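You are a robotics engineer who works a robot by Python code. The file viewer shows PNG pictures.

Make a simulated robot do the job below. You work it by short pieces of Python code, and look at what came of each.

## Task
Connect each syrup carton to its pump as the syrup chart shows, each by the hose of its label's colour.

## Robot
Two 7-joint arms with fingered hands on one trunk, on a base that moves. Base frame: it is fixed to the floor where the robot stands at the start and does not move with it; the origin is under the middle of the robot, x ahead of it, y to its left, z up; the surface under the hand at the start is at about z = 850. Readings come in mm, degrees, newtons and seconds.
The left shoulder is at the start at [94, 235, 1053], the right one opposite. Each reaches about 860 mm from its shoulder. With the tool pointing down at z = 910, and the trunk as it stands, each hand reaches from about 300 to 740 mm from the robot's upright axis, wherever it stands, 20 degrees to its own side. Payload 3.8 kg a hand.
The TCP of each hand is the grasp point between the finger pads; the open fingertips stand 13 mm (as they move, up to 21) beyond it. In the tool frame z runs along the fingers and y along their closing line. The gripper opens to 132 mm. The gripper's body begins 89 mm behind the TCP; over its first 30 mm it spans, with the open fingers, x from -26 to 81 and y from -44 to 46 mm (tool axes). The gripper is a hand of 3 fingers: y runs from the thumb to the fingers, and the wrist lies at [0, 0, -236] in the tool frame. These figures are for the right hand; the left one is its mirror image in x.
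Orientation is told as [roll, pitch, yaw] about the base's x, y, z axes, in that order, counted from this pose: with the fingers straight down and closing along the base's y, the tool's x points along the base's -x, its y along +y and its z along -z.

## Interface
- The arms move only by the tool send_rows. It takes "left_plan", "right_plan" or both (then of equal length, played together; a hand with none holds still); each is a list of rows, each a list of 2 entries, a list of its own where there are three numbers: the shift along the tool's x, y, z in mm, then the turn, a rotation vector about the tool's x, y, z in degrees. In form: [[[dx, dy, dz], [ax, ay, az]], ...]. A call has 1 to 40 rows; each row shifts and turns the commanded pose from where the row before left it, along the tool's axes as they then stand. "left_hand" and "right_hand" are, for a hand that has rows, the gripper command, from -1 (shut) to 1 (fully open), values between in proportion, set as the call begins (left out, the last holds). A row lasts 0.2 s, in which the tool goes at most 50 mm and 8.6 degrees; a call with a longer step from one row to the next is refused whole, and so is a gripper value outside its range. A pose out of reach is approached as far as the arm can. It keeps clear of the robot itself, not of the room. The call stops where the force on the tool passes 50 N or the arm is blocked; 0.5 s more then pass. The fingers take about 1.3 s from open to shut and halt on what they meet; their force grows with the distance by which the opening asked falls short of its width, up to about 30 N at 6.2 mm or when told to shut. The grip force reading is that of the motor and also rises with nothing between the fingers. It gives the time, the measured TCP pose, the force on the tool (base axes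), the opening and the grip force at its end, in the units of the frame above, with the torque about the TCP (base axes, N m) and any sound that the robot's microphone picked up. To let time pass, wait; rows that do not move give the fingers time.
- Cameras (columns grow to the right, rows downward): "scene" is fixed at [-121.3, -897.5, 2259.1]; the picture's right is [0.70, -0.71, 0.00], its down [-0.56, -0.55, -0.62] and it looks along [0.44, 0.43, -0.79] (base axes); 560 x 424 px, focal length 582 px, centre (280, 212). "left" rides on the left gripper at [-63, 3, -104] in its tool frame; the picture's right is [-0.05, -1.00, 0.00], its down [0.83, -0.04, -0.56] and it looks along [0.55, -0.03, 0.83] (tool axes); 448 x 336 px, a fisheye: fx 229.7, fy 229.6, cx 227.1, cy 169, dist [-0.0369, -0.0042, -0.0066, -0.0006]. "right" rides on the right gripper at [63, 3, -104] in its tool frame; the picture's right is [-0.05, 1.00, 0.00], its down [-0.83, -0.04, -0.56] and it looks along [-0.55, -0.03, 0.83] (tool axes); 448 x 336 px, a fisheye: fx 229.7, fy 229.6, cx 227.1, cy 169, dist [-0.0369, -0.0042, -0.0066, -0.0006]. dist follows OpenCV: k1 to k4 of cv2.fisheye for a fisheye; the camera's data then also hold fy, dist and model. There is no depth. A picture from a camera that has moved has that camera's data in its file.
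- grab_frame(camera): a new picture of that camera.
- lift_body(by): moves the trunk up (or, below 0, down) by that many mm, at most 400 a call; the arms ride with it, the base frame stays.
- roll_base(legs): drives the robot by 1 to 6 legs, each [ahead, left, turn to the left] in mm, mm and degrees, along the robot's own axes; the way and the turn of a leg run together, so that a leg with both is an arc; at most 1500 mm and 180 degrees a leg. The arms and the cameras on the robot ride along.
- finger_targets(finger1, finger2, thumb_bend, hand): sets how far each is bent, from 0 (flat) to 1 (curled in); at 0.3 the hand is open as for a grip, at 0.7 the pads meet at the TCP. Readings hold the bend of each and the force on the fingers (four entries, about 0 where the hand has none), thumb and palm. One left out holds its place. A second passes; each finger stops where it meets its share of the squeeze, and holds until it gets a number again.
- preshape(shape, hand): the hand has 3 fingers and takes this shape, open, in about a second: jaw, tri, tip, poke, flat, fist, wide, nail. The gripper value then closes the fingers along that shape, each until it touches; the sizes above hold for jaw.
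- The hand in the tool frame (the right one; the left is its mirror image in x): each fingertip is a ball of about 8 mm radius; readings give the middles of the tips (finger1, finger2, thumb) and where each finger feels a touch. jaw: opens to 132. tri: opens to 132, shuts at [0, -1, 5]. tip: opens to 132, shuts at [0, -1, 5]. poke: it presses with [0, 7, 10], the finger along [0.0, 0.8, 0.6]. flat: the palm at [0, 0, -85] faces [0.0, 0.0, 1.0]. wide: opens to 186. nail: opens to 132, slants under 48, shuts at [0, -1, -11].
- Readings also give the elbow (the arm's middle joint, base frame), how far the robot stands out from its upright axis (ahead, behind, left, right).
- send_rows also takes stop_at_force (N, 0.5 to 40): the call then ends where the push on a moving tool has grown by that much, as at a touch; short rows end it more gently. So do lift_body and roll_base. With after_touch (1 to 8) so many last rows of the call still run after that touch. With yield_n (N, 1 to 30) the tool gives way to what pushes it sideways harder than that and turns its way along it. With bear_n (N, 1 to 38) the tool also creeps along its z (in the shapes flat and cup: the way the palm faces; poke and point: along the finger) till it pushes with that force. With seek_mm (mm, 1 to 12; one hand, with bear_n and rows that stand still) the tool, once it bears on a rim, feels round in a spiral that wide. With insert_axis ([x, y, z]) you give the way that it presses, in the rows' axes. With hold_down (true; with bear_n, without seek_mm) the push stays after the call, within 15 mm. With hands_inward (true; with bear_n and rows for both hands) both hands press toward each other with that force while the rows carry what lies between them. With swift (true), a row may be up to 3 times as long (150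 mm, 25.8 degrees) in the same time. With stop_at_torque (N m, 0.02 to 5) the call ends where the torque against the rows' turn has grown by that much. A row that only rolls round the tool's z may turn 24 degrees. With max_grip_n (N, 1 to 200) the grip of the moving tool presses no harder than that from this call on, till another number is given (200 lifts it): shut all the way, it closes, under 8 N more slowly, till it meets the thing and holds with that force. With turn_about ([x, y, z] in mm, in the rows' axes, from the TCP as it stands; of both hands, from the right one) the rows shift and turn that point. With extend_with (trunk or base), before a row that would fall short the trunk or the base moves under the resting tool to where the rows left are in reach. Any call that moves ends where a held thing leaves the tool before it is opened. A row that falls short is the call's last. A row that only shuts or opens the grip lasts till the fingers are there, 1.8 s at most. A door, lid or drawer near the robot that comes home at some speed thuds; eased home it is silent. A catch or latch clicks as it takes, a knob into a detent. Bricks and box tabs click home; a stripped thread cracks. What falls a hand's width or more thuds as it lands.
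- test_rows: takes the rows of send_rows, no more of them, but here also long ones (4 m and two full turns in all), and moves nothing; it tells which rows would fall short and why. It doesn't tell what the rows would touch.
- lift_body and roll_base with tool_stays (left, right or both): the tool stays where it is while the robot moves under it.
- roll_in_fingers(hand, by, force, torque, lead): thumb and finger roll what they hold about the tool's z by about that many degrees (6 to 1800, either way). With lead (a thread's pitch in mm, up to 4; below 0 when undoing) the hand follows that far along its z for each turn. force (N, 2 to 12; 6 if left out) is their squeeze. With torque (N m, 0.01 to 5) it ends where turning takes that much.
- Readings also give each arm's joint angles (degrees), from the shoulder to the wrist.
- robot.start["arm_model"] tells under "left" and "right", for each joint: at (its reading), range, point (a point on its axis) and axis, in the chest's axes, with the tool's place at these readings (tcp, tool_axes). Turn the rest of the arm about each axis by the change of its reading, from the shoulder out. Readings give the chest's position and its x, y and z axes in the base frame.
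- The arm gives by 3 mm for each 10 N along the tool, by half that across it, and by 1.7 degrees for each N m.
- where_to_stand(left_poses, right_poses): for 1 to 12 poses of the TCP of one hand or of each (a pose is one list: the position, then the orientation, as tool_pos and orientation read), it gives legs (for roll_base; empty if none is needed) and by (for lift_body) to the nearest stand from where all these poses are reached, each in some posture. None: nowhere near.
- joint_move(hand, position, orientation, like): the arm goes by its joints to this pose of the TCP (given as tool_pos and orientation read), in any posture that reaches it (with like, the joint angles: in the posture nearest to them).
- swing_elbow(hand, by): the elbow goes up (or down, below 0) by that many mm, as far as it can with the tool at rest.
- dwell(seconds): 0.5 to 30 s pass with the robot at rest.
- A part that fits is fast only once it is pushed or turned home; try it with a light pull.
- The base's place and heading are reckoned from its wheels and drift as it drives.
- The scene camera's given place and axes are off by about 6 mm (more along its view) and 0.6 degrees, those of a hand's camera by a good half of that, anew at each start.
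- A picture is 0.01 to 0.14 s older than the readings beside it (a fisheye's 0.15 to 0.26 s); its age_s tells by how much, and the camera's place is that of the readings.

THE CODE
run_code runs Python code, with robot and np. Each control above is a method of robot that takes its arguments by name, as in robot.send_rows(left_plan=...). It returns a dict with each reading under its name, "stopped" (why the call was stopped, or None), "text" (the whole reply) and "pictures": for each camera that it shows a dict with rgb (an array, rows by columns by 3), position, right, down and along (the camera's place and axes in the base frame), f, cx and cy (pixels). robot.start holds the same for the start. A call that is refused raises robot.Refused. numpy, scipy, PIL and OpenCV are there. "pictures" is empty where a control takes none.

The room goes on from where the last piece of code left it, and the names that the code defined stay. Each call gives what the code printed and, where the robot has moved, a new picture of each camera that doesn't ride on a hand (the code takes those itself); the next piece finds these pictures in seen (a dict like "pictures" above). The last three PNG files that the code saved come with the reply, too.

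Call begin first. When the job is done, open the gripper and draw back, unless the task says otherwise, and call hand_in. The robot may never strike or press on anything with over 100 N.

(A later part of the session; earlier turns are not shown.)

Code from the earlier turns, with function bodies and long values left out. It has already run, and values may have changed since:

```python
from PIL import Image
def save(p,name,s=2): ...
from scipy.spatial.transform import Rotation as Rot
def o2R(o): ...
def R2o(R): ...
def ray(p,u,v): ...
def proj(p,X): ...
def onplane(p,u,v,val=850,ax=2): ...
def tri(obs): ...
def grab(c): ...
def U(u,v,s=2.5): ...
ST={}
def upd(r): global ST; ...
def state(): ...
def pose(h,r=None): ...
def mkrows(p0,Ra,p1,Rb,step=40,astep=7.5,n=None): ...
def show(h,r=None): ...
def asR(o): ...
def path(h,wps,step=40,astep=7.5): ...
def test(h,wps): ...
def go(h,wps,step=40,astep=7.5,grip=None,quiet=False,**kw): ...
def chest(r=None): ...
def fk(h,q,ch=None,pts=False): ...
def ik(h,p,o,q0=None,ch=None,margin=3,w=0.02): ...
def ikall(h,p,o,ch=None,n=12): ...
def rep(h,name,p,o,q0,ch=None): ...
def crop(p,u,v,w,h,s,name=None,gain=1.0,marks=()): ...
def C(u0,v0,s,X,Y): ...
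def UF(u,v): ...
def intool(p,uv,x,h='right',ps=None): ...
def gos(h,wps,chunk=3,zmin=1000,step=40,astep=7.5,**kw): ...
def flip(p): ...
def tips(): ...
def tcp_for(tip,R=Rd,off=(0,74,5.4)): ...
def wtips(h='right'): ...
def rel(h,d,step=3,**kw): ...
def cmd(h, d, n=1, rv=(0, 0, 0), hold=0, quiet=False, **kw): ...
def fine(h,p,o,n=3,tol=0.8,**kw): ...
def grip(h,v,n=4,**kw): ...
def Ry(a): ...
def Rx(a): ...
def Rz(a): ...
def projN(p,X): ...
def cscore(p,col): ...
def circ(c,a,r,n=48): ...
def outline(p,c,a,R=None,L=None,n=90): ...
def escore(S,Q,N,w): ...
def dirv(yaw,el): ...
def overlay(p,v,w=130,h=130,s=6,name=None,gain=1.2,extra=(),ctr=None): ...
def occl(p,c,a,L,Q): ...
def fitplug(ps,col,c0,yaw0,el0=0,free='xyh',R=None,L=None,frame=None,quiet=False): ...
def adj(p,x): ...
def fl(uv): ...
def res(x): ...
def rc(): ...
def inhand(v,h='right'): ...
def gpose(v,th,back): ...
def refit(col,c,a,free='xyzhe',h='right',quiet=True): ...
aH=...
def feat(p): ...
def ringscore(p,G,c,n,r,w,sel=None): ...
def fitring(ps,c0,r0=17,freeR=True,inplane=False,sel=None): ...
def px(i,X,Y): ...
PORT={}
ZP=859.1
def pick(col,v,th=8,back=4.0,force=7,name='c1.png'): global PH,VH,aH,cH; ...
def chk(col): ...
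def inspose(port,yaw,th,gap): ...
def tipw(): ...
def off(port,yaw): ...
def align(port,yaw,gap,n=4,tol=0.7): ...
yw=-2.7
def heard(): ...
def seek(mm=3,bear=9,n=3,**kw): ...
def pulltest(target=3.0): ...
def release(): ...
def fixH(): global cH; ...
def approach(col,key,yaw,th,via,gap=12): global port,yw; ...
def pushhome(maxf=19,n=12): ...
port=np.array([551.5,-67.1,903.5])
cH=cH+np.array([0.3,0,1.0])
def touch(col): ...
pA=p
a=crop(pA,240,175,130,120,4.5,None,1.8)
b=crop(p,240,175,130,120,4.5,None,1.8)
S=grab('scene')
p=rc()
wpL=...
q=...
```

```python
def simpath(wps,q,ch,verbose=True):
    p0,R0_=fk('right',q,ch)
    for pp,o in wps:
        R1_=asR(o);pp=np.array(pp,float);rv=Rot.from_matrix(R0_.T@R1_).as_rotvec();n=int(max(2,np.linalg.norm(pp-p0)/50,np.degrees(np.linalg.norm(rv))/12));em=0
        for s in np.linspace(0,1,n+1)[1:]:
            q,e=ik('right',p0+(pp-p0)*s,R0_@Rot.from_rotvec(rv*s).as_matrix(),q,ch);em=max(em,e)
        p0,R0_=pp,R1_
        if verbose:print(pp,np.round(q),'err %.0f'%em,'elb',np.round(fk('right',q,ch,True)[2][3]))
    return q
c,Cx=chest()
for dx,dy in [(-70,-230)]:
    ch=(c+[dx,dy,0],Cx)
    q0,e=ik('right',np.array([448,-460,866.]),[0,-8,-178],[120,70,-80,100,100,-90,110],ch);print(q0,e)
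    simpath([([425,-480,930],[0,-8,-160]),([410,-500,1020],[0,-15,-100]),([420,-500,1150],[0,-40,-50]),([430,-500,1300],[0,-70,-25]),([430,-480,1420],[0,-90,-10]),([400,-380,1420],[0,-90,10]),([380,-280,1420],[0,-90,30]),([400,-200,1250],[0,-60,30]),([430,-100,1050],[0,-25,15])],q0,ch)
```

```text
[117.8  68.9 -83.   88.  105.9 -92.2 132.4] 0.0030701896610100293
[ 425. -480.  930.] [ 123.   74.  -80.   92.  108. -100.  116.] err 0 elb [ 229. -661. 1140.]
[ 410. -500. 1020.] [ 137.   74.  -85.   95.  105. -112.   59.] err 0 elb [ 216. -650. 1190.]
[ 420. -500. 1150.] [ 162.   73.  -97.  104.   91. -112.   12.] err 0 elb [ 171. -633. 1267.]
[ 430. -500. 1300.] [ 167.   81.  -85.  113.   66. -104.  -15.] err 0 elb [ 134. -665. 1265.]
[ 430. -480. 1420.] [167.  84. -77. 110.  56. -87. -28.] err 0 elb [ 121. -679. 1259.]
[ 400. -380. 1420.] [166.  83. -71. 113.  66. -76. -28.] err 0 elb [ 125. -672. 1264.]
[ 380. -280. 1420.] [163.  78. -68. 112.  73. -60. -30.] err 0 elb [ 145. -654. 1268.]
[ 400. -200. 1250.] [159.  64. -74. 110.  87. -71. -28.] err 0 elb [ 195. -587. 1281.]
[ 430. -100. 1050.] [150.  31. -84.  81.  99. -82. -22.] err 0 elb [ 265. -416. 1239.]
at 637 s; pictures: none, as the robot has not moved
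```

```python
gos('right',[([435,-420,1020],[0,-8,-150]),([440,-220,1050],[0,-10,-100])],zmin=1000,chunk=5)
upd(robot.roll_base(legs=[[-70,-230,0]]));print(ST['robot x, y, heading']);show('right')
gos('right',[([420,-470,1010],[0,-8,-150]),([435,-465,950],[0,-8,-178])],zmin=1000,chunk=5)
p=rc();v=fitplug(p,'brown',[447,-459,ZP],-168);overlay(p,v,240,180,4,'c1.png')
wpL=[([425,-480,930],[0,-8,-160]),([410,-500,1020],[0,-15,-100]),([420,-500,1150],[0,-40,-50]),([430,-500,1300],[0,-70,-25]),([430,-480,1420],[0,-90,-10]),([400,-380,1420],[0,-90,10])]
test('right',wpL)
```

```text
right t 640.7 pos [439.5, -220.3, 1049.8] ori [0.0, -10.3, -100.1] F [0.9, 0.1, -0.3] M [0.0, 0.0, 0.02] w 36.4 gf 0.1 J [147.9, 74.2, -90.3, 100.5, 116.1, -107.7, 66.6] elb [267.5, -412.9, 1223.1]  
[-97.1, -216.7, 0.0]
right t 643.6 pos [369.4, -451.8, 1049.4] ori [0.1, -10.1, -100.1] F [0.2, -0.4, -0.3] M [0.03, 0.01, 0.01] w 36.4 gf 0.2 J [147.8, 74.2, -90.3, 100.4, 116.1, -107.7, 66.6] elb [196.9, -645.0, 1223.9]  
right t 647.2 pos [432.1, -466.9, 951.2] ori [0.2, -8.2, -178.0] F [-0.2, -0.6, -0.2] M [-0.01, 0.01, 0.01] w 36.4 gf 0.1 J [139.1, 71.7, -101.6, 87.9, 118.4, -92.8, 129.0] elb [220.9, -640.2, 1189.7]  
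fit brown [ 456.4 -454.3  859.1] yaw -165.9 el 0.0 R 8.55 L 30.0 score 1.49
crop origin 119 156 scale 4
every row is in reach
right fingertips at the last pose, as now bent (base frame): [[402.0, -352.0, 1407.0], [402.0, -352.0, 1431.0], [410.0, -405.0, 1419.0]]
at 647 s; pictures: scene, c1.png
```

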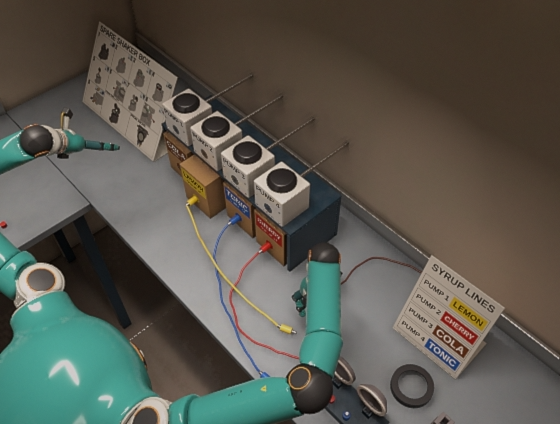

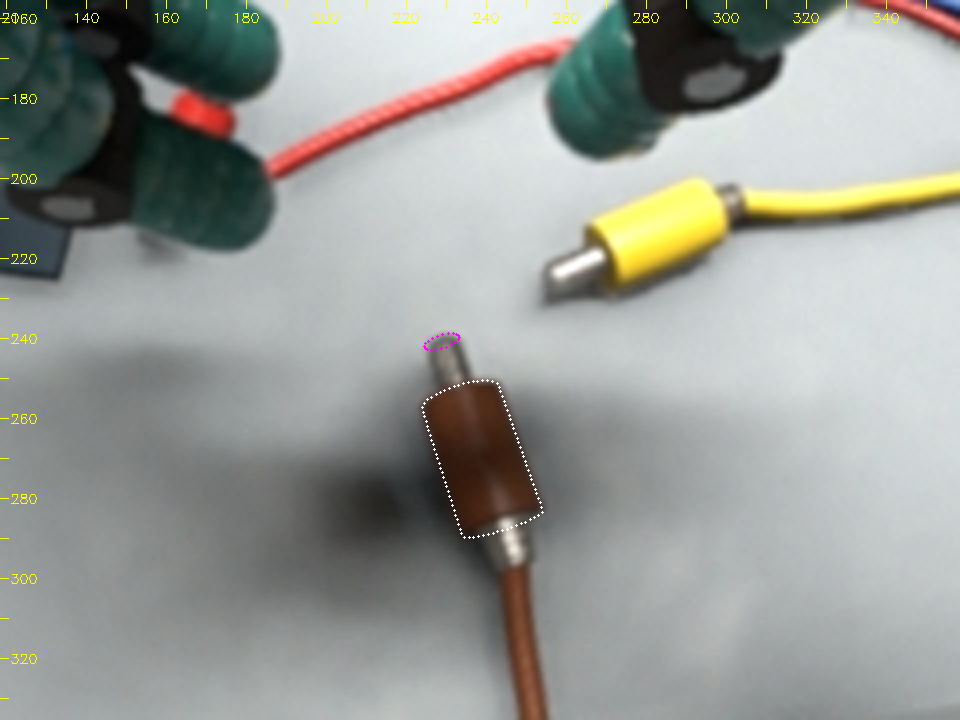

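```python
v2=dict(v);v2['h']=175.;v2['a']=dirv(175,0)
g,Rg=gpose(v2,8,3.5)
fine('right',g+[0,0,60],Rg,step=15,n=1,stop_at_force=3)
fine('right',g+[0,0,20],Rg,step=8,n=2,stop_at_force=3)
p=rc();v=fitplug(p,'brown',v['c'],v['h']);v2=dict(v);v2['h']=175.;v2['a']=dirv(175,0);g,Rg=gpose(v2,8,3.5)
overlay(p,v,240,180,4,'c1.png')
S=grab('scene');crop(S,320,290,120,110,6,'c2.png',1.3)
```

```text
right t 649.2 pos [461.8, -452.0, 926.7] ori [-0.1, -8.1, 175.1] F [-0.3, 1.5, -0.2] M [0.01, 0.0, -0.01] w 36.4 gf 0.1 J [135.5, 66.2, -101.7, 80.3, 118.5, -90.2, 132.6] elb [244.8, -619.2, 1178.7]  
right t 651.8 pos [459.1, -454.5, 884.9] ori [0.2, -7.6, 174.6] F [-0.6, -0.1, -0.1] M [0.03, 0.03, 0.02] w 36.4 gf 0.0 J [133.2, 66.8, -104.4, 83.8, 117.0, -84.4, 134.0] elb [245.6, -624.1, 1170.9]  
fit brown [ 451.  -453.9  859.1] yaw -164.9 el 0.0 R 8.55 L 30.0 score 1.73
crop origin 105 105 scale 4
crop origin 260 235 scale 6
at 652 s; pictures: scene, c1.png, c2.png
```

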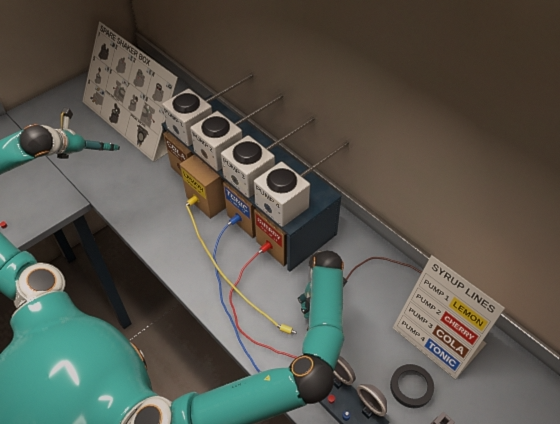

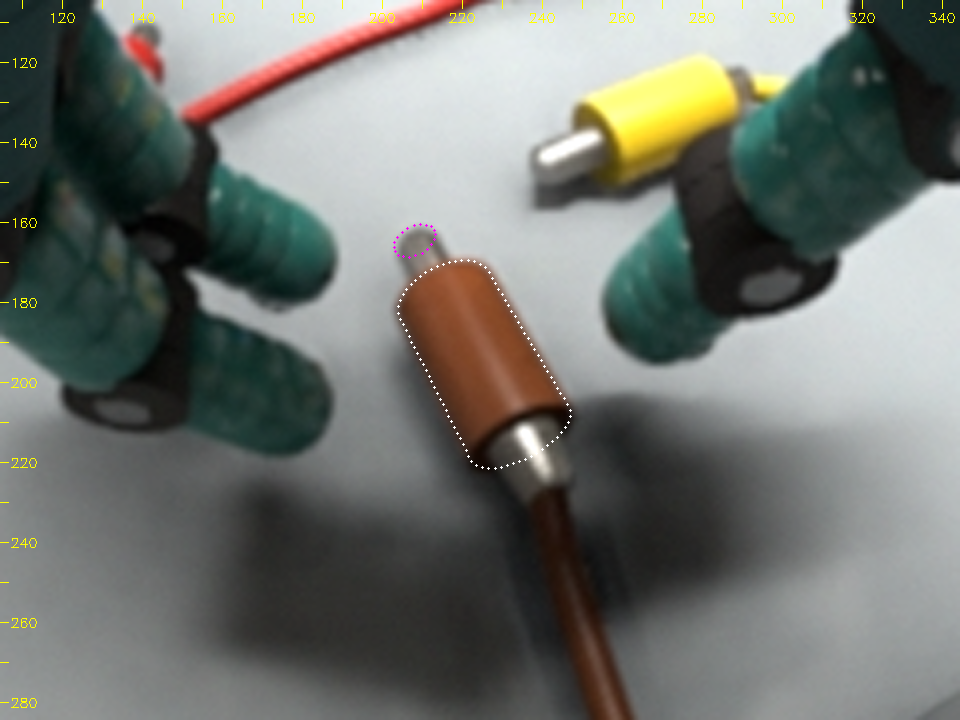

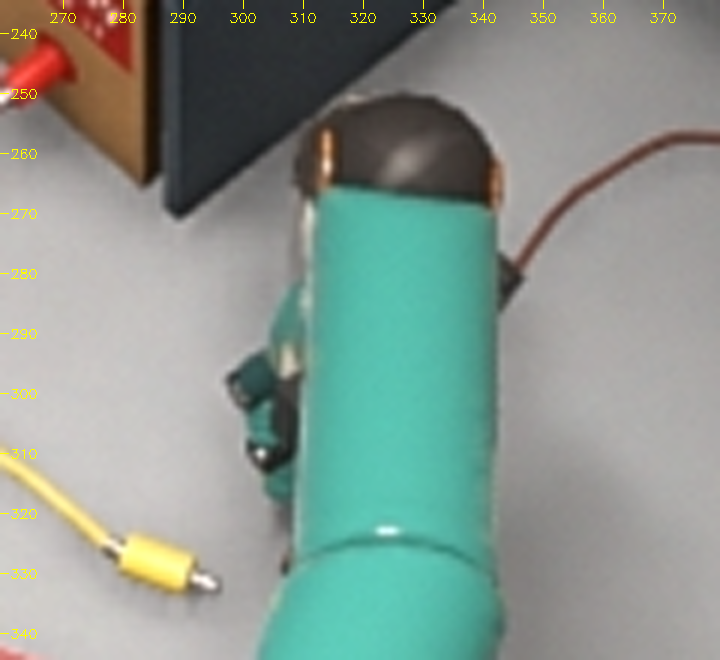

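```python
def measure(col,v):
    # plug lying on the counter while the rear fingertip touches it
    P,R=pose('right');z=(P+R@np.array([12,0,4.9]))[2]+0.3
    p=rc();o,d=ray(p,*projN(p,v['c'])[0]);c0=o+d*(z-o[2])/d[2]
    w=fitplug(p,col,c0,v['h'],quiet=True);c,a=inhand(w);return p,w,c,a
def down():
    rel('right',[0,0,-9],step=1.5,stop_at_force=2,quiet=True);cmd('right',[0,0,0],1,hold=3,quiet=True);print('down z',ST['right_tool_pos'][2],ST['right_mean force'])
fine('right',g+[0,0,5],Rg,step=5,n=2,stop_at_force=3)
down()
p,v,c,a=measure('brown',v);overlay(p,v,130,110,6,'c1.png')
```

```text
right t 653.5 pos [455.8, -454.0, 869.4] ori [-0.1, -8.1, 175.1] F [0.9, -0.6, 0.1] M [0.02, -0.02, 0.03] w 36.4 gf 0.1 J [131.6, 66.9, -104.3, 84.7, 116.5, -82.9, 133.8] elb [249.9, -625.7, 1158.6]  
down z 867.3 [0.26, -0.18, 0.45]
  in tool: c [2.7 0.7 5.9] a [-0.933, 0.334, 0.132] tilt 7.6 side 19.5
crop origin 159 133 scale 6
at 656 s; pictures: scene, c1.png
```

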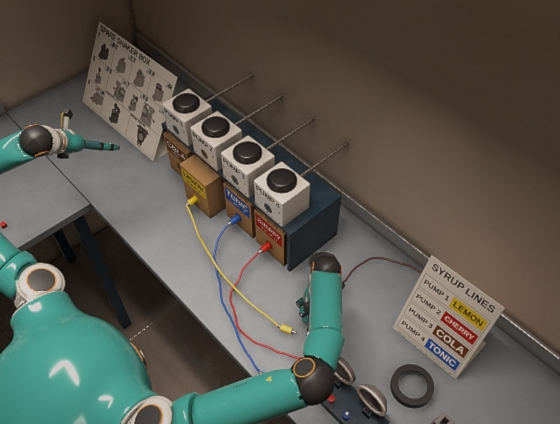

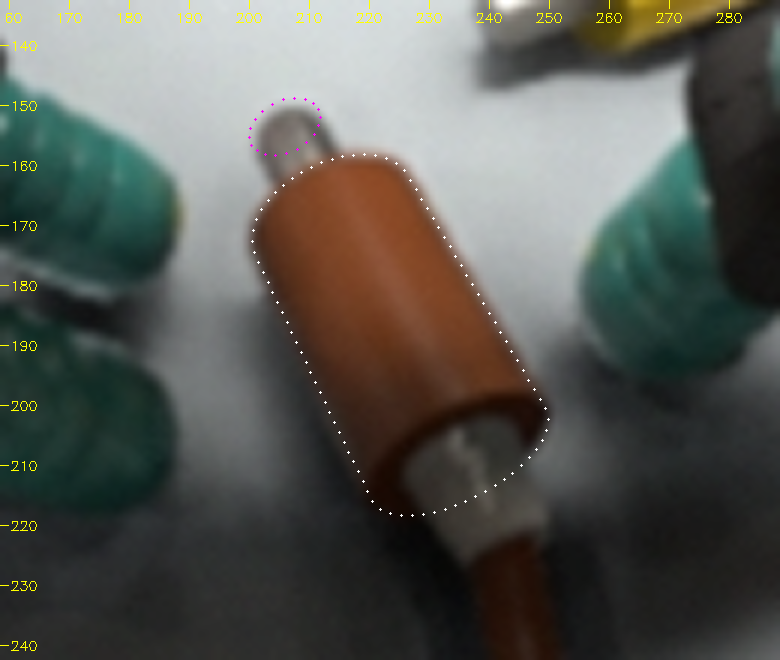

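```python
def slide(col,v,want=-4.5,n=3):
    for i in range(n):
        p,v,c,a=measure(col,v);ex=c[0]-want
        if abs(ex)<1.0 and abs(c[1]+.5)<2.5:break
        P,R=pose('right');d=R[:,0]*ex+R[:,1]*(c[1]+.5)*(abs(c[1]+.5)>1.5);d[2]=0
        cmd('right',d*(1 if i==0 else .7),max(1,int(np.linalg.norm(d)/2)),hold=3,quiet=True)
        if ST['right_mean force'][2]<0.8: cmd('right',[0,0,-1],1,hold=3,quiet=True)
        print('   F',ST['right_mean force'],ST['right_tool_pos'])
    return v
def close(col,v,force=7):
    global cH,aH,PH,VH
    for i in range(3):
        if ST['right_mean force'][2]>1.6:break
        cmd('right',[0,0,-0.8],1,hold=3,quiet=True)
    print('press',ST['right_mean force'])
    grip('right',-1,n=5,max_grip_n=force)
    P,R=pose('right');v=dict(v);v['h']=R2o(R)[2]
    p,v,cH,aH=measure(col,v);PH,VH=p,v;overlay(p,v,130,110,6,'c1.png');print(ST['right_touch']);return v
v=slide('brown',v)
v=close('brown',v)
```

```text
in tool: c [2.7 0.7 5.9] a [-0.934, 0.333, 0.132] tilt 7.6 side 19.4
   F [-0.69, 0.09, 2.11] [462.5, -454.3, 866.2]
  in tool: c [-6.9  0.5  7.3] a [-0.933, 0.333, 0.133] tilt 7.6 side 19.5
   F [0.26, -0.25, 2.93] [460.1, -455.1, 866.2]
  in tool: c [-3.7  0.8  6.8] a [-0.934, 0.334, 0.13] tilt 7.4 side 19.5
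press [0.26, -0.25, 2.93]
right t 660.0 pos [459.9, -455.1, 865.8] ori [-0.1, -8.0, 175.1] F [-0.1, 0.4, 3.6] M [-0.06, -0.03, 0.0] w 13.9 gf 6.8 J [131.0, 66.3, -104.0, 83.7, 116.3, -82.9, 133.4] elb [251.9, -622.2, 1155.7]  
   tips [[11.6, 13.4, 5.4], [-11.5, 15.0, 4.7], [0.4, -15.9, 4.5]] [5.5, 3.2, 0.1, 0.1, 6.5, 0.0]
  in tool: c [-2.7  1.1  6.7] a [-0.987, 0.087, 0.138] tilt 8.0 side 5.0
crop origin 157 127 scale 6
[[12.5, 9.7, 8.4], [-11.6, 8.5, 7.4], [0.8, -9.4, 5.4]]
at 660 s; pictures: scene, c1.png
```

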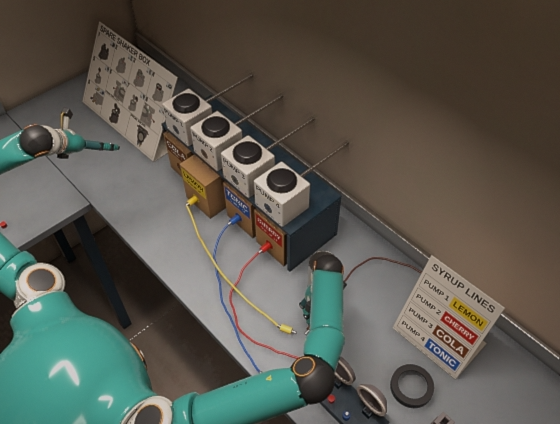

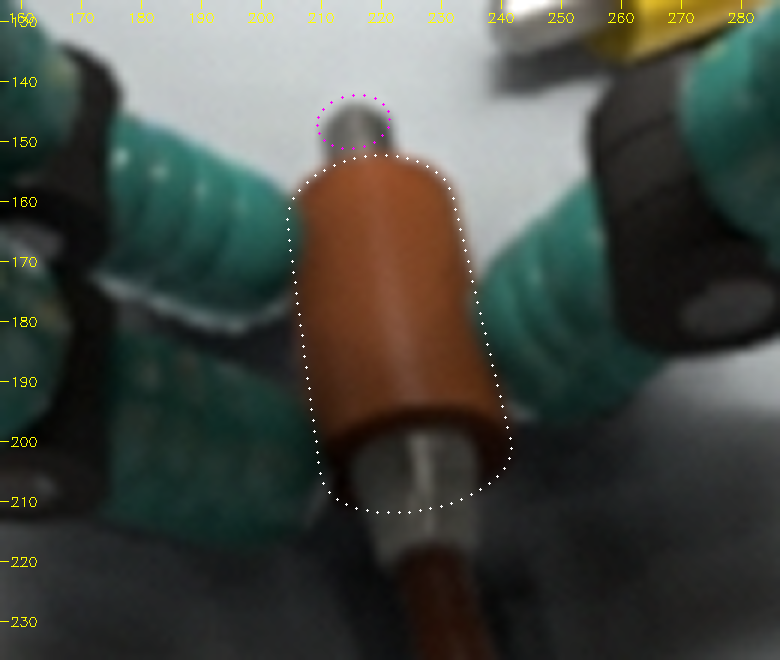

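```python
cmd('right',[-8,-4,22],4,quiet=True);chk('brown')
ims=[]
for w in wpL[:3]:
    gos('right',[w],zmin=1000,chunk=12,step=22,astep=6)
    if ST['stopped']:break
    p,S_=chk('brown');ims.append(crop(grab('scene'),370,270,180,200,2.4,None,1.3))
Image.fromarray(np.hstack(ims)).save('c1.png');save(p,'right.png',2)
```

```text
plug pixel shift [-0.2 -0.1] w 13.9 score 1.96
right t 662.6 pos [424.8, -479.3, 928.8] ori [0.1, -8.2, -160.0] F [-0.2, -0.8, 0.8] M [0.0, 0.0, 0.01] w 13.9 gf 6.8 J [136.4, 73.3, -100.6, 91.5, 114.6, -92.0, 112.5] elb [222.5, -649.4, 1182.1]  
   plug pixel shift [-0.1 -0.3] w 13.9 score 1.92
crop origin 280 170 scale 2.4
right t 665.3 pos [408.1, -501.9, 1021.7] ori [0.4, -15.0, -100.3] F [-0.8, 0.0, 0.6] M [0.0, 0.03, 0.0] w 14.6 gf 7.1 J [143.7, 74.4, -93.5, 94.6, 107.7, -108.2, 57.6] elb [204.5, -646.9, 1210.9]  
   plug pixel shift [ 0.4 -0.6] w 14.6 score 1.41
crop origin 280 170 scale 2.4
right t 667.8 pos [422.5, -499.0, 1148.5] ori [-0.5, -40.0, -49.8] F [0.1, -0.4, 0.0] M [-0.01, -0.03, 0.01] w 14.6 gf 7.6 J [157.4, 73.0, -90.9, 103.7, 88.5, -114.4, 12.0] elb [178.4, -633.6, 1254.9]  
   plug pixel shift [ 0.3 -0.4] w 14.6 score 1.76
crop origin 280 170 scale 2.4
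at 668 s; pictures: scene, c1.png, right.png
```

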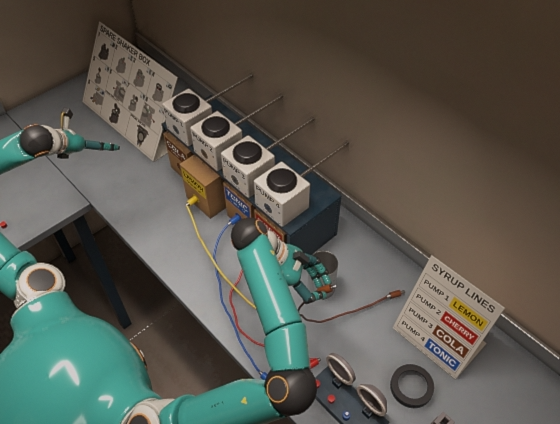

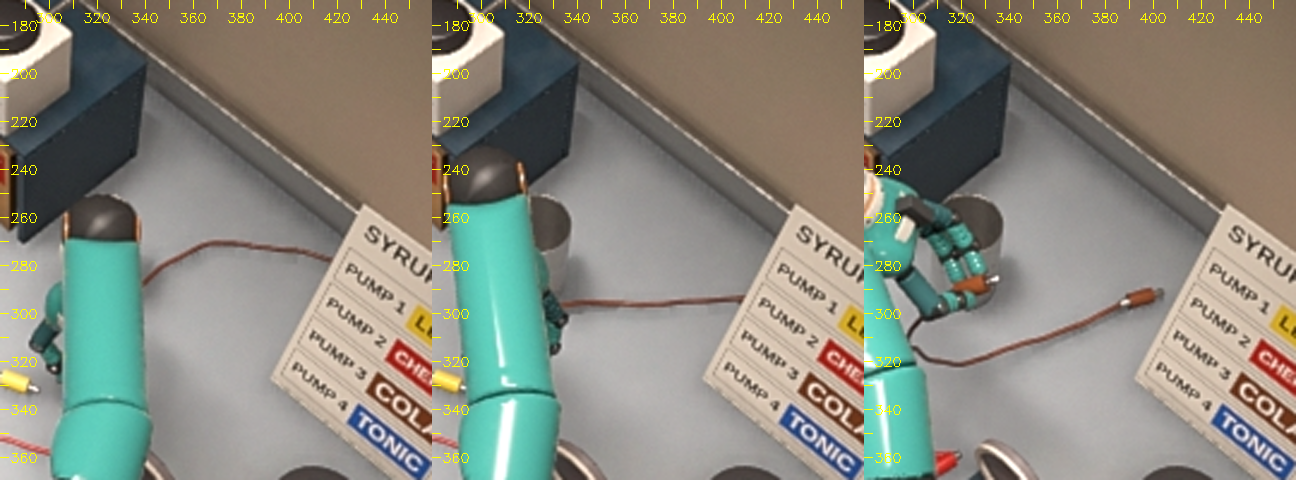

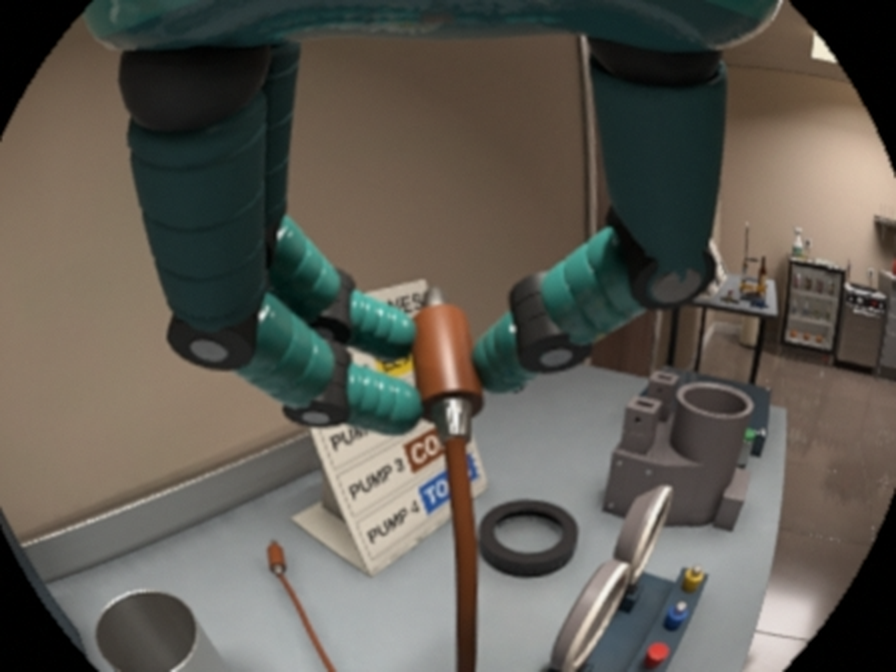

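```python
ims=[]
for w in [([430,-490,1300],[0,-70,-25]),([430,-470,1380],[0,-85,-12]),([425,-450,1440],[0,-92,-5])]:
    gos('right',[w],zmin=1000,chunk=12,step=16,astep=5)
    if ST['stopped']:break
    p,S_=chk('brown');ims.append(crop(grab('scene'),340,290,180,200,2.4,None,1.3))
Image.fromarray(np.hstack(ims)).save('c1.png');save(p,'right.png',2)
```

```text
right t 670.4 pos [429.9, -493.0, 1300.8] ori [1.0, -70.1, -26.0] F [0.4, -0.2, -0.4] M [-0.03, -0.03, 0.02] w 14.6 gf 7.0 J [162.1, 79.4, -79.0, 111.8, 64.6, -106.8, -15.3] elb [146.8, -661.5, 1260.2]  
   plug pixel shift [ 0.4 -0.3] w 14.6 score 1.34
crop origin 250 190 scale 2.4
right t 672.2 pos [428.8, -468.8, 1381.6] ori [-2.1, -84.6, -9.6] F [-0.3, 0.2, -0.8] M [-0.02, -0.02, -0.01] w 14.2 gf 6.8 J [156.5, 81.4, -64.9, 112.3, 56.0, -96.2, -27.2] elb [146.8, -666.3, 1244.1]  
   plug pixel shift [ 0.2 -1.3] w 14.2 score 1.24
crop origin 250 190 scale 2.4
right t 674.4 pos [427.1, -449.6, 1437.2] ori [-178.3, -87.9, 173.1] F [-0.2, -0.3, 0.1] M [0.02, 0.0, 0.01] w 14.2 gf 7.0 J [153.2, 79.0, -56.6, 108.0, 52.2, -89.7, -33.4] elb [157.9, -662.0, 1244.6]  
   plug pixel shift [-0.4 -0.1] w 14.2 score 1.16
crop origin 250 190 scale 2.4
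at 675 s; pictures: scene, c1.png, right.png
```

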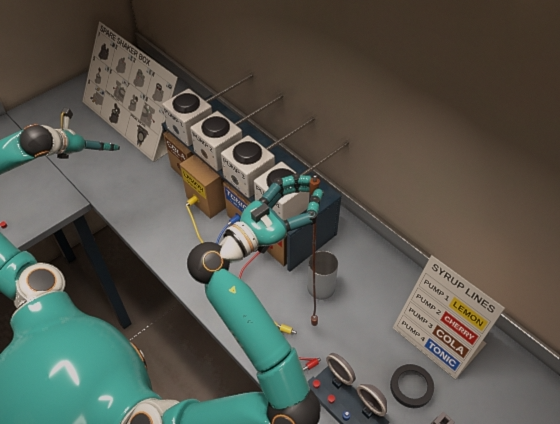

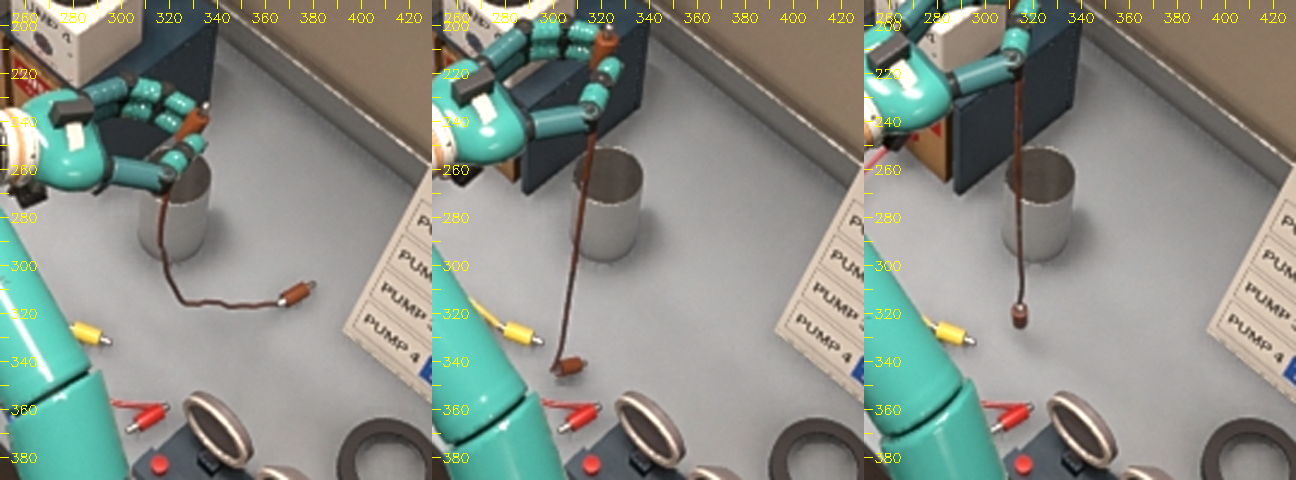

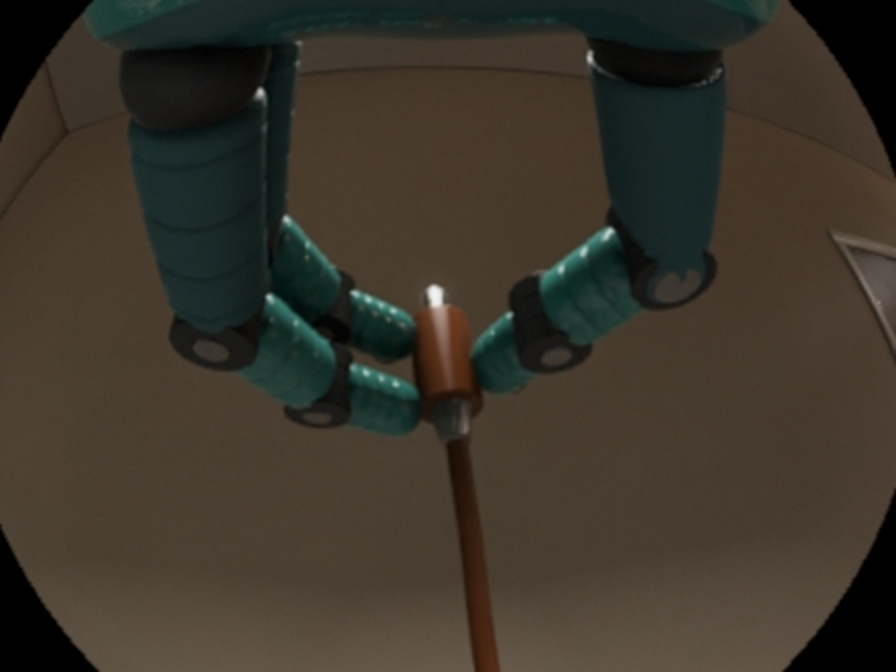

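```python
Rup=lambda yaw,pit: o2R([0,pit,yaw])
wp=[([375,-400,1445],Rup(8,-92)),([355,-300,1445],Rup(25,-90))]
test('right',wp)
gos('right',wp,zmin=1000,chunk=20,step=8,astep=2.5)
upd(robot.dwell(seconds=1.5));p,S_=chk('brown')
crop(grab('scene'),270,240,260,240,3.5,'c1.png',1.3)
```

```text
every row is in reach
right fingertips at the last pose, as now bent (base frame): [[353.0, -286.0, 1435.0], [353.0, -284.0, 1459.0], [364.0, -313.0, 1446.0]]
right t 683.0 pos [352.0, -300.2, 1447.6] ori [163.9, -89.6, -138.8] F [-0.2, -0.1, 0.4] M [0.04, 0.02, -0.03] w 12.7 gf 6.6 J [151.8, 70.4, -43.1, 109.0, 68.6, -80.9, -34.6] elb [183.5, -628.5, 1257.5]  
   plug pixel shift [0.8 0.2] w 12.7 score 1.16
crop origin 140 120 scale 3.5
at 686 s; pictures: scene, c1.png
```

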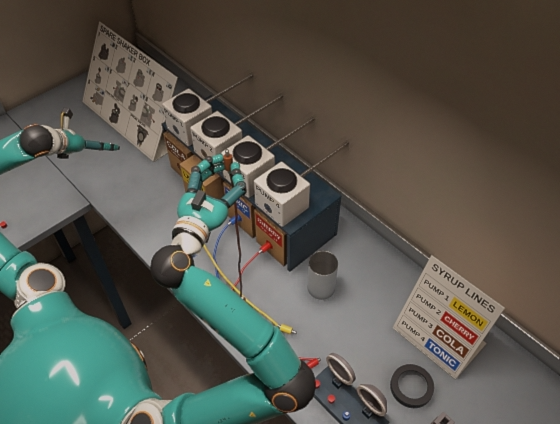

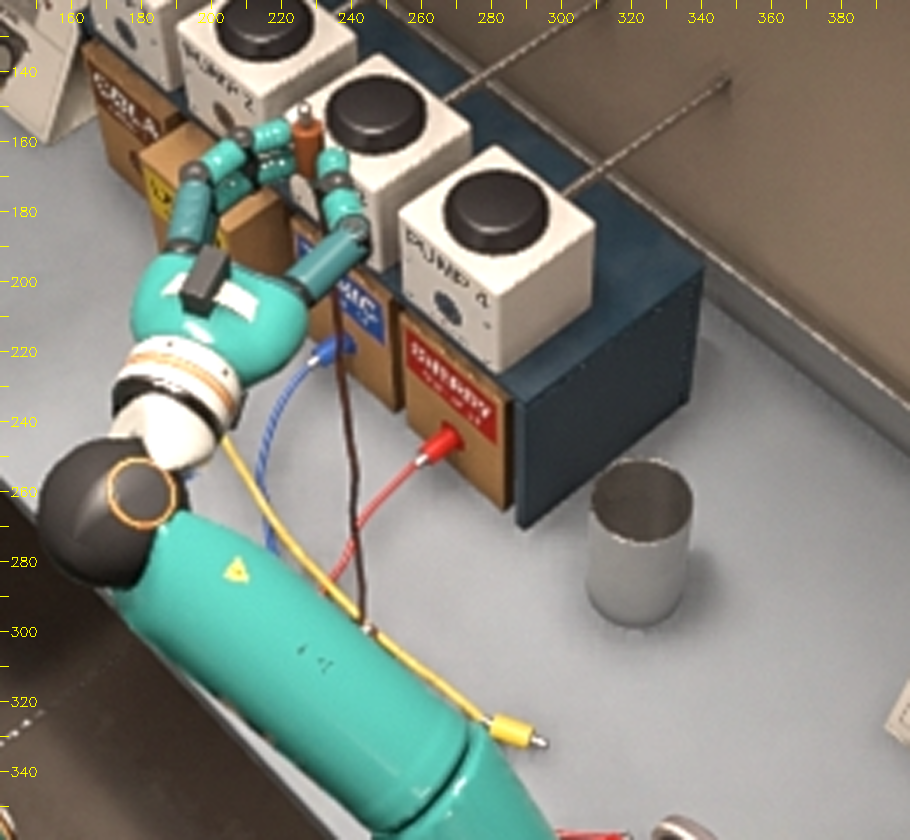

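```python
upd(robot.roll_base(legs=[[0,280,0]],stop_at_force=8));print(ST['robot x, y, heading']);show('right');heard()
p,S_=chk('brown')
crop(grab('scene'),180,200,260,240,3.5,'c1.png',1.3)
wpD=[([350,-10,1395],Rup(25,-85)),([380,50,1270],Rup(25,-65)),([410,110,1130],Rup(22,-42)),([420,140,1010],Rup(20,-22))]
test('right',wpD)
```

```text
[-94.0, 70.9, -0.7]
right t 694.1 pos [356.0, -9.2, 1445.7] ori [162.1, -89.6, -137.2] F [-0.8, 0.2, -0.7] M [0.01, 0.01, 0.0] w 12.7 gf 6.6 J [151.8, 70.4, -43.1, 109.1, 68.6, -80.9, -34.6] elb [186.6, -337.3, 1256.4]  
   plug pixel shift [0.4 0.5] w 12.7 score 1.19
crop origin 50 80 scale 3.5
every row is in reach
right fingertips at the last pose, as now bent (base frame): [[407.0, 150.0, 1002.0], [428.0, 159.0, 1010.0], [427.0, 125.0, 1007.0]]
at 695 s; pictures: scene, c1.png
```

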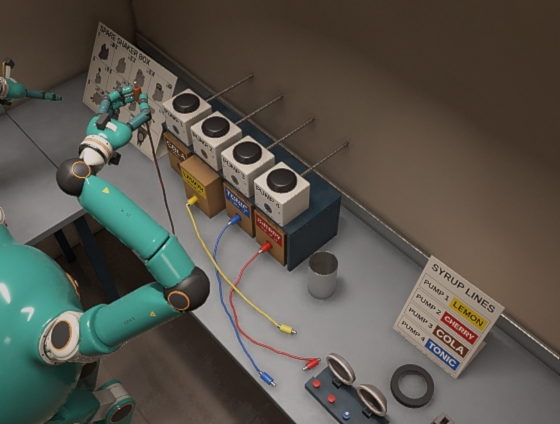

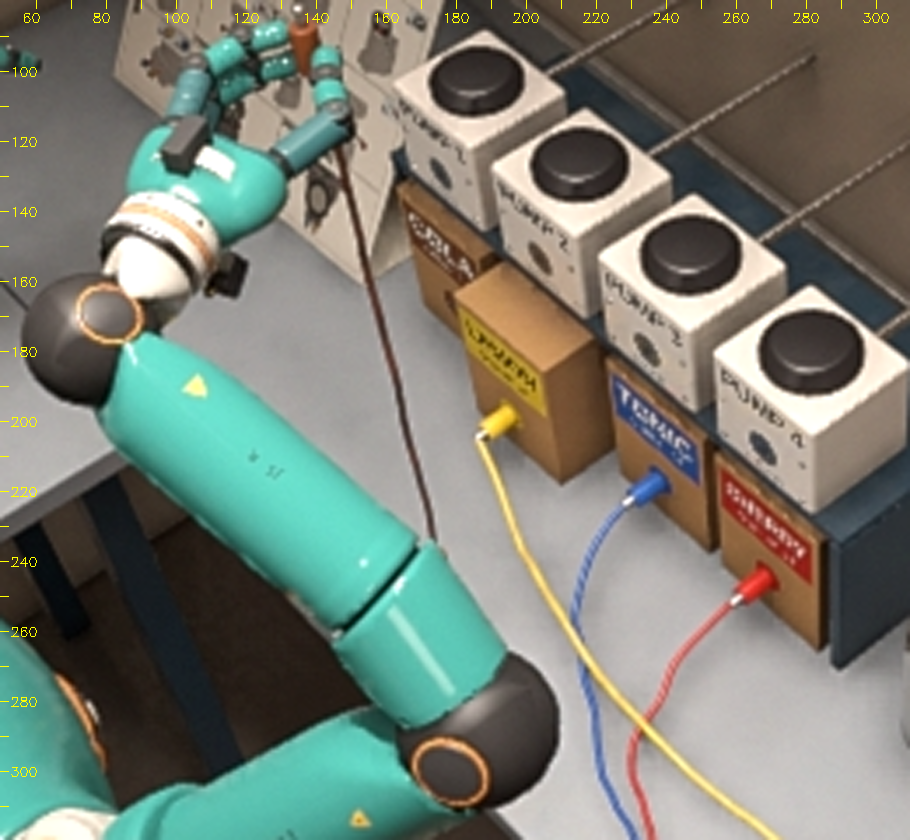

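```python
wpD=[([375,130,1445],Rup(38,-90)),([385,250,1440],Rup(50,-90)),([385,245,1385],Rup(48,-85)),([410,150,1300],Rup(30,-65)),([440,30,1190],Rup(10,-35)),([460,-50,1090],Rup(-3,-12)),([505,-64,1073],Rup(-3,-8)),([532,-66,1073],Rup(-3,-8))]
test('right',wpD[:7])
q=simpath(wpD,np.array(ST['right_joint angles']),chest())
```

```text
every row is in reach
right fingertips at the last pose, as now bent (base frame): [[495.0, -50.0, 1067.0], [519.0, -50.0, 1070.0], [505.0, -80.0, 1070.0]]
[ 375.  130. 1445.] [152.  53. -47.  99.  63. -70. -35.] err 0 elb [ 231. -252. 1266.]
[ 385.  250. 1440.] [151.  39. -49.  85.  62. -58. -41.] err 0 elb [ 252. -170. 1262.]
[ 385.  245. 1385.] [148.  41. -51.  93.  61. -62. -36.] err 0 elb [ 260. -183. 1249.]
[ 410.  150. 1300.] [150.  48. -55.  98.  73. -84. -31.] err 0 elb [ 248. -219. 1257.]
[ 440.   30. 1190.] [ 145.   52.  -60.   91.   89. -103.  -28.] err 0 elb [ 255. -248. 1235.]
[ 460.  -50. 1090.] [ 135.   56.  -64.   84.   98. -109.  -27.] err 0 elb [ 270. -276. 1189.]
[ 505.  -64. 1073.] [ 134.   52.  -66.   69.   96. -109.  -38.] err 0 elb [ 282. -255. 1180.]
[ 532.  -66. 1073.] [ 135.   48.  -68.   59.   94. -108.  -44.] err 0 elb [ 287. -234. 1181.]
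at 695 s; pictures: scene
```

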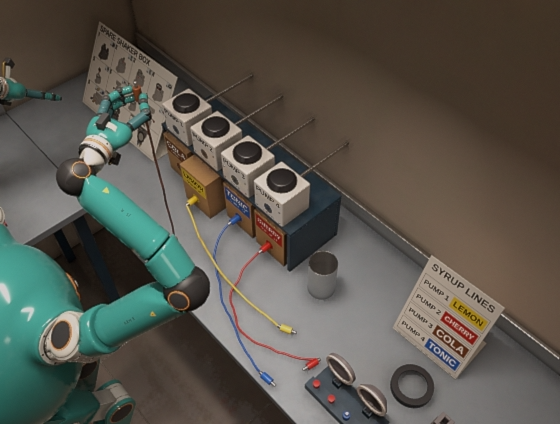

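```python
gos('right',wpD[:2],zmin=1000,chunk=40,step=10,astep=2.5)
upd(robot.dwell(seconds=1.5));p,S_=chk('brown')
gos('right',wpD[2:4],zmin=1000,chunk=40,step=10,astep=2.5)
p,S_=chk('brown')
crop(grab('scene'),180,200,260,240,3.5,'c1.png',1.3)
L7=grab('left');save(L7,'left.png',2)
```

```text
right t 700.9 pos [382.3, 248.5, 1439.1] ori [-146.7, -89.7, -163.4] F [0.1, -0.3, -0.2] M [-0.01, -0.02, 0.01] w 12.7 gf 7.2 J [151.1, 39.1, -49.2, 85.4, 62.0, -57.4, -40.0] elb [249.2, -171.6, 1262.8]  
   plug pixel shift [0.5 0.5] w 12.7 score 1.16
right t 707.7 pos [411.8, 152.1, 1302.6] ori [0.4, -64.6, 29.7] F [-0.8, 0.8, 0.3] M [-0.02, 0.02, 0.0] w 13.0 gf 7.2 J [150.0, 47.1, -54.8, 96.6, 73.4, -84.0, -31.7] elb [248.5, -214.6, 1259.1]  
   plug pixel shift [ 0.7 -0.9] w 13.0 score 1.31
crop origin 50 80 scale 3.5
at 708 s; pictures: scene, c1.png, left.png
```

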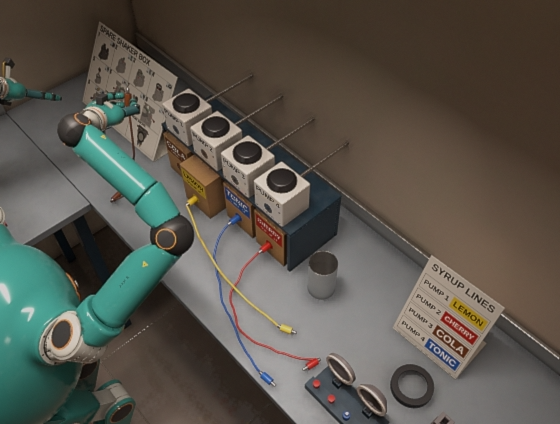

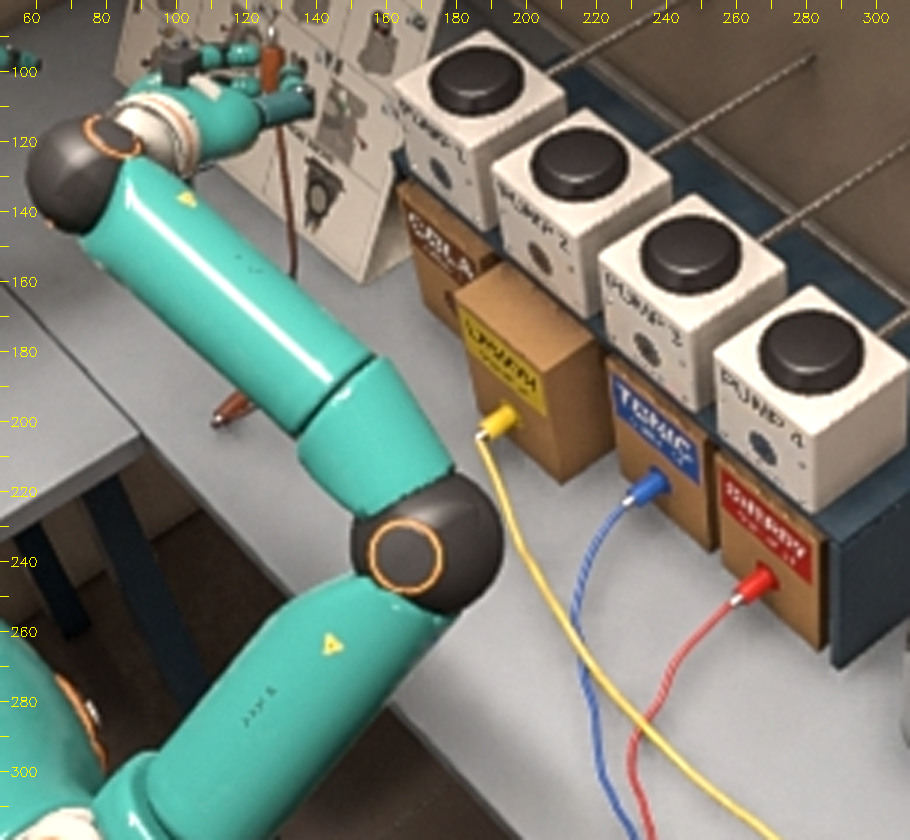

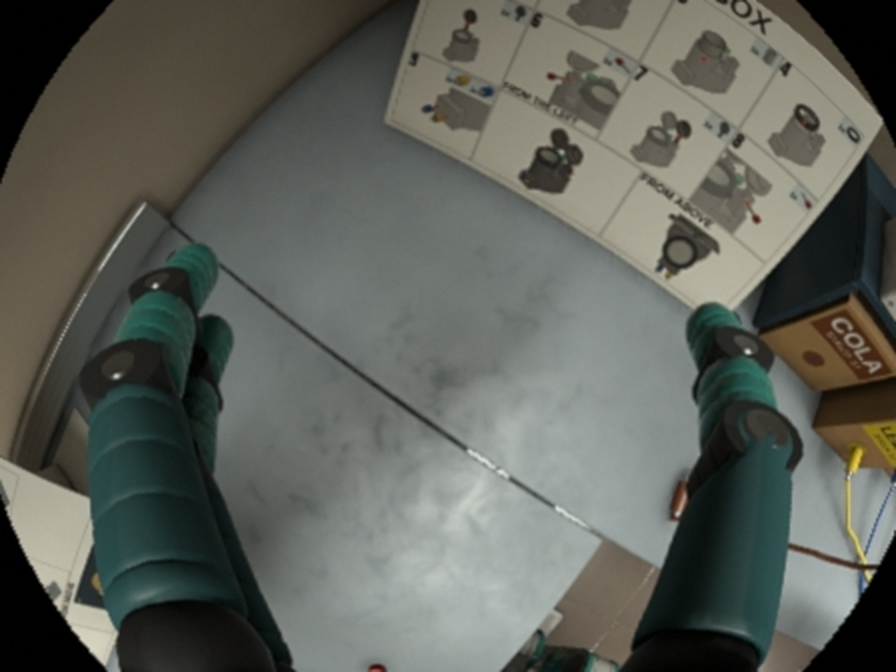

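```python
gos('right',wpD[4:5],zmin=1000,chunk=40,step=14,astep=3.5)
pa,S_=chk('brown')
gos('right',[([465,-30,1100],Rup(-3,-18))],zmin=1000,chunk=40,step=14,astep=3.5)
pb,S_=chk('brown')
gos('right',[([490,-66,1074],Rup(-6,-8))],zmin=1000,chunk=40,step=10,astep=3.5)
pc,S_=chk('brown')
c,r,s=fitring([pb,pc],PORT['p3'],15,freeR=False,sel=lambda d:d[:,2]>-9);print(c,PORT['p3'],s)
a=crop(pb,224,150,220,200,2.7,None,1.2,marks=projN(pb,c));b=crop(pc,224,150,220,200,2.7,None,1.2,marks=projN(pc,c));Image.fromarray(np.hstack([a,b])).save('c1.png')
```

```text
right t 711.3 pos [439.5, 28.3, 1190.1] ori [-0.1, -35.0, 10.2] F [0.4, -0.2, -0.2] M [0.02, 0.0, 0.0] w 13.1 gf 7.1 J [144.7, 52.7, -59.2, 91.7, 89.1, -103.4, -28.5] elb [252.6, -249.5, 1232.4]  
   plug pixel shift [ 0.2 -0. ] w 13.1 score 1.77
right t 713.5 pos [465.5, -29.4, 1098.9] ori [-0.1, -17.9, -3.1] F [-0.1, 0.1, -1.5] M [-0.01, -0.04, -0.01] w 13.1 gf 7.2 J [140.5, 56.0, -70.3, 86.2, 98.1, -103.3, -24.7] elb [262.6, -272.2, 1207.3]  
   plug pixel shift [0.2 0. ] w 13.1 score 1.47
right t 715.1 pos [489.9, -67.4, 1072.7] ori [0.2, -8.2, -6.0] F [0.2, 0.5, -0.6] M [0.02, -0.01, 0.04] w 13.3 gf 6.7 J [137.8, 55.5, -73.5, 74.4, 102.0, -105.3, -32.8] elb [266.9, -264.3, 1196.8]  
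   plug pixel shift [-0.2  0.3] w 13.3 score 1.34
[ 553.6  -65.1 1065.8] [ 548.9  -66.4 1067.4] 1.7593687831580929
crop origin 114 50 scale 2.7
crop origin 114 50 scale 2.7
at 715 s; pictures: scene, c1.png
```

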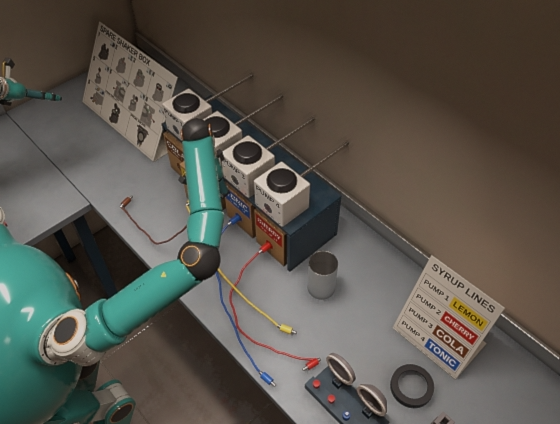

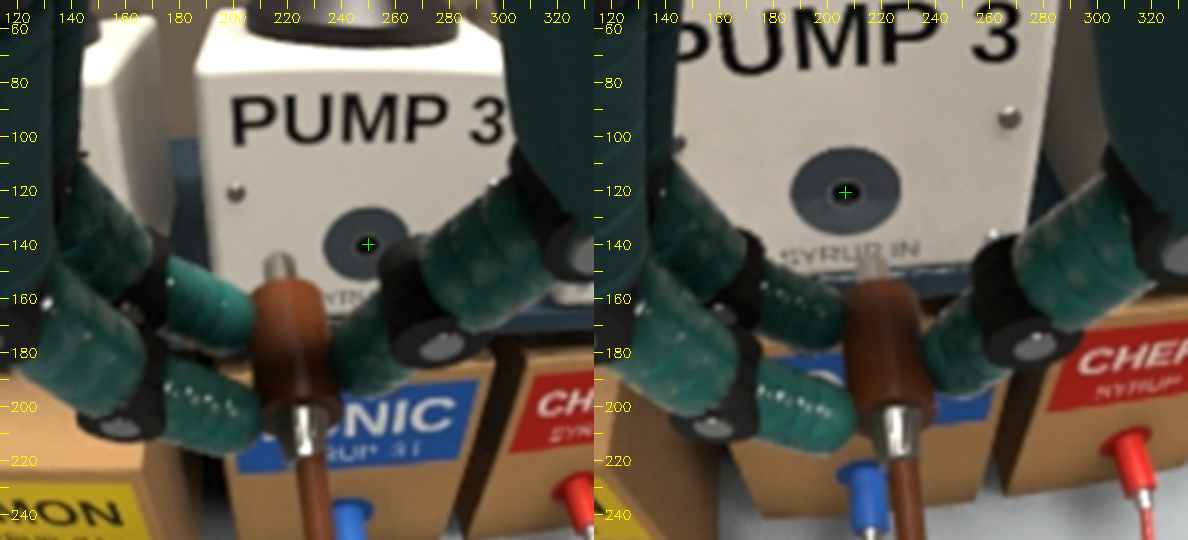

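```python
c_,a_=inhand(S_);print(cH,aH)
cH=np.array([cH[0]+.2,c_[1],cH[2]+.2]);aH=a_
PORT['p3']=np.array([552.5,-65.2,1066.3])
yw=-3.0
g,Rg=inspose(PORT['p3'],-3.5,8,12)
gos('right',[(g,Rg)],zmin=1000,step=8,chunk=8,stop_at_force=3)
p,S_=chk('brown');c_,a_=inhand(S_)
c,r,s=fitring([pb,pc,p],PORT['p3'],15,freeR=False,sel=lambda d:d[:,2]>-7);print(c)
port,r,s=fitring([p],c,15,inplane=True,sel=lambda d:d[:,2]>-7);print(port,off(port,yw))
touch('brown')
```

```text
in tool: c [-2.6  1.   6.6] a [-0.988, 0.063, 0.139] tilt 8.0 side 3.6
[-2.7  1.1  6.7] [-1.   0.1  0.1]
right t 716.3 pos [509.4, -65.7, 1074.7] ori [-0.1, -8.0, -3.6] F [1.0, -0.2, -0.9] M [-0.02, 0.01, -0.03] w 13.3 gf 7.3 J [137.8, 52.4, -73.7, 67.7, 100.4, -105.6, -39.2] elb [273.8, -256.1, 1194.3]  
   plug pixel shift [-0.5  0.5] w 13.3 score 1.34
  in tool: c [-0.7  2.4  6.6] a [-0.988, 0.067, 0.139] tilt 8.0 side 3.9
[ 552.3  -64.5 1066.5]
[ 552.4  -63.4 1066.5] [-10.4  -2.1   1.8]
off [-4.1 -0.6  0.9]
touch off [5.  0.8 0.5] True
   plug pixel shift [-0.   0.8] w 13.2 score 1.08
ring now [ 552.4  -63.3 1067.8] off to it [ 5.   0.6 -0.8]
crop origin 157 100 scale 6
at 720 s; pictures: scene, c1.png
```

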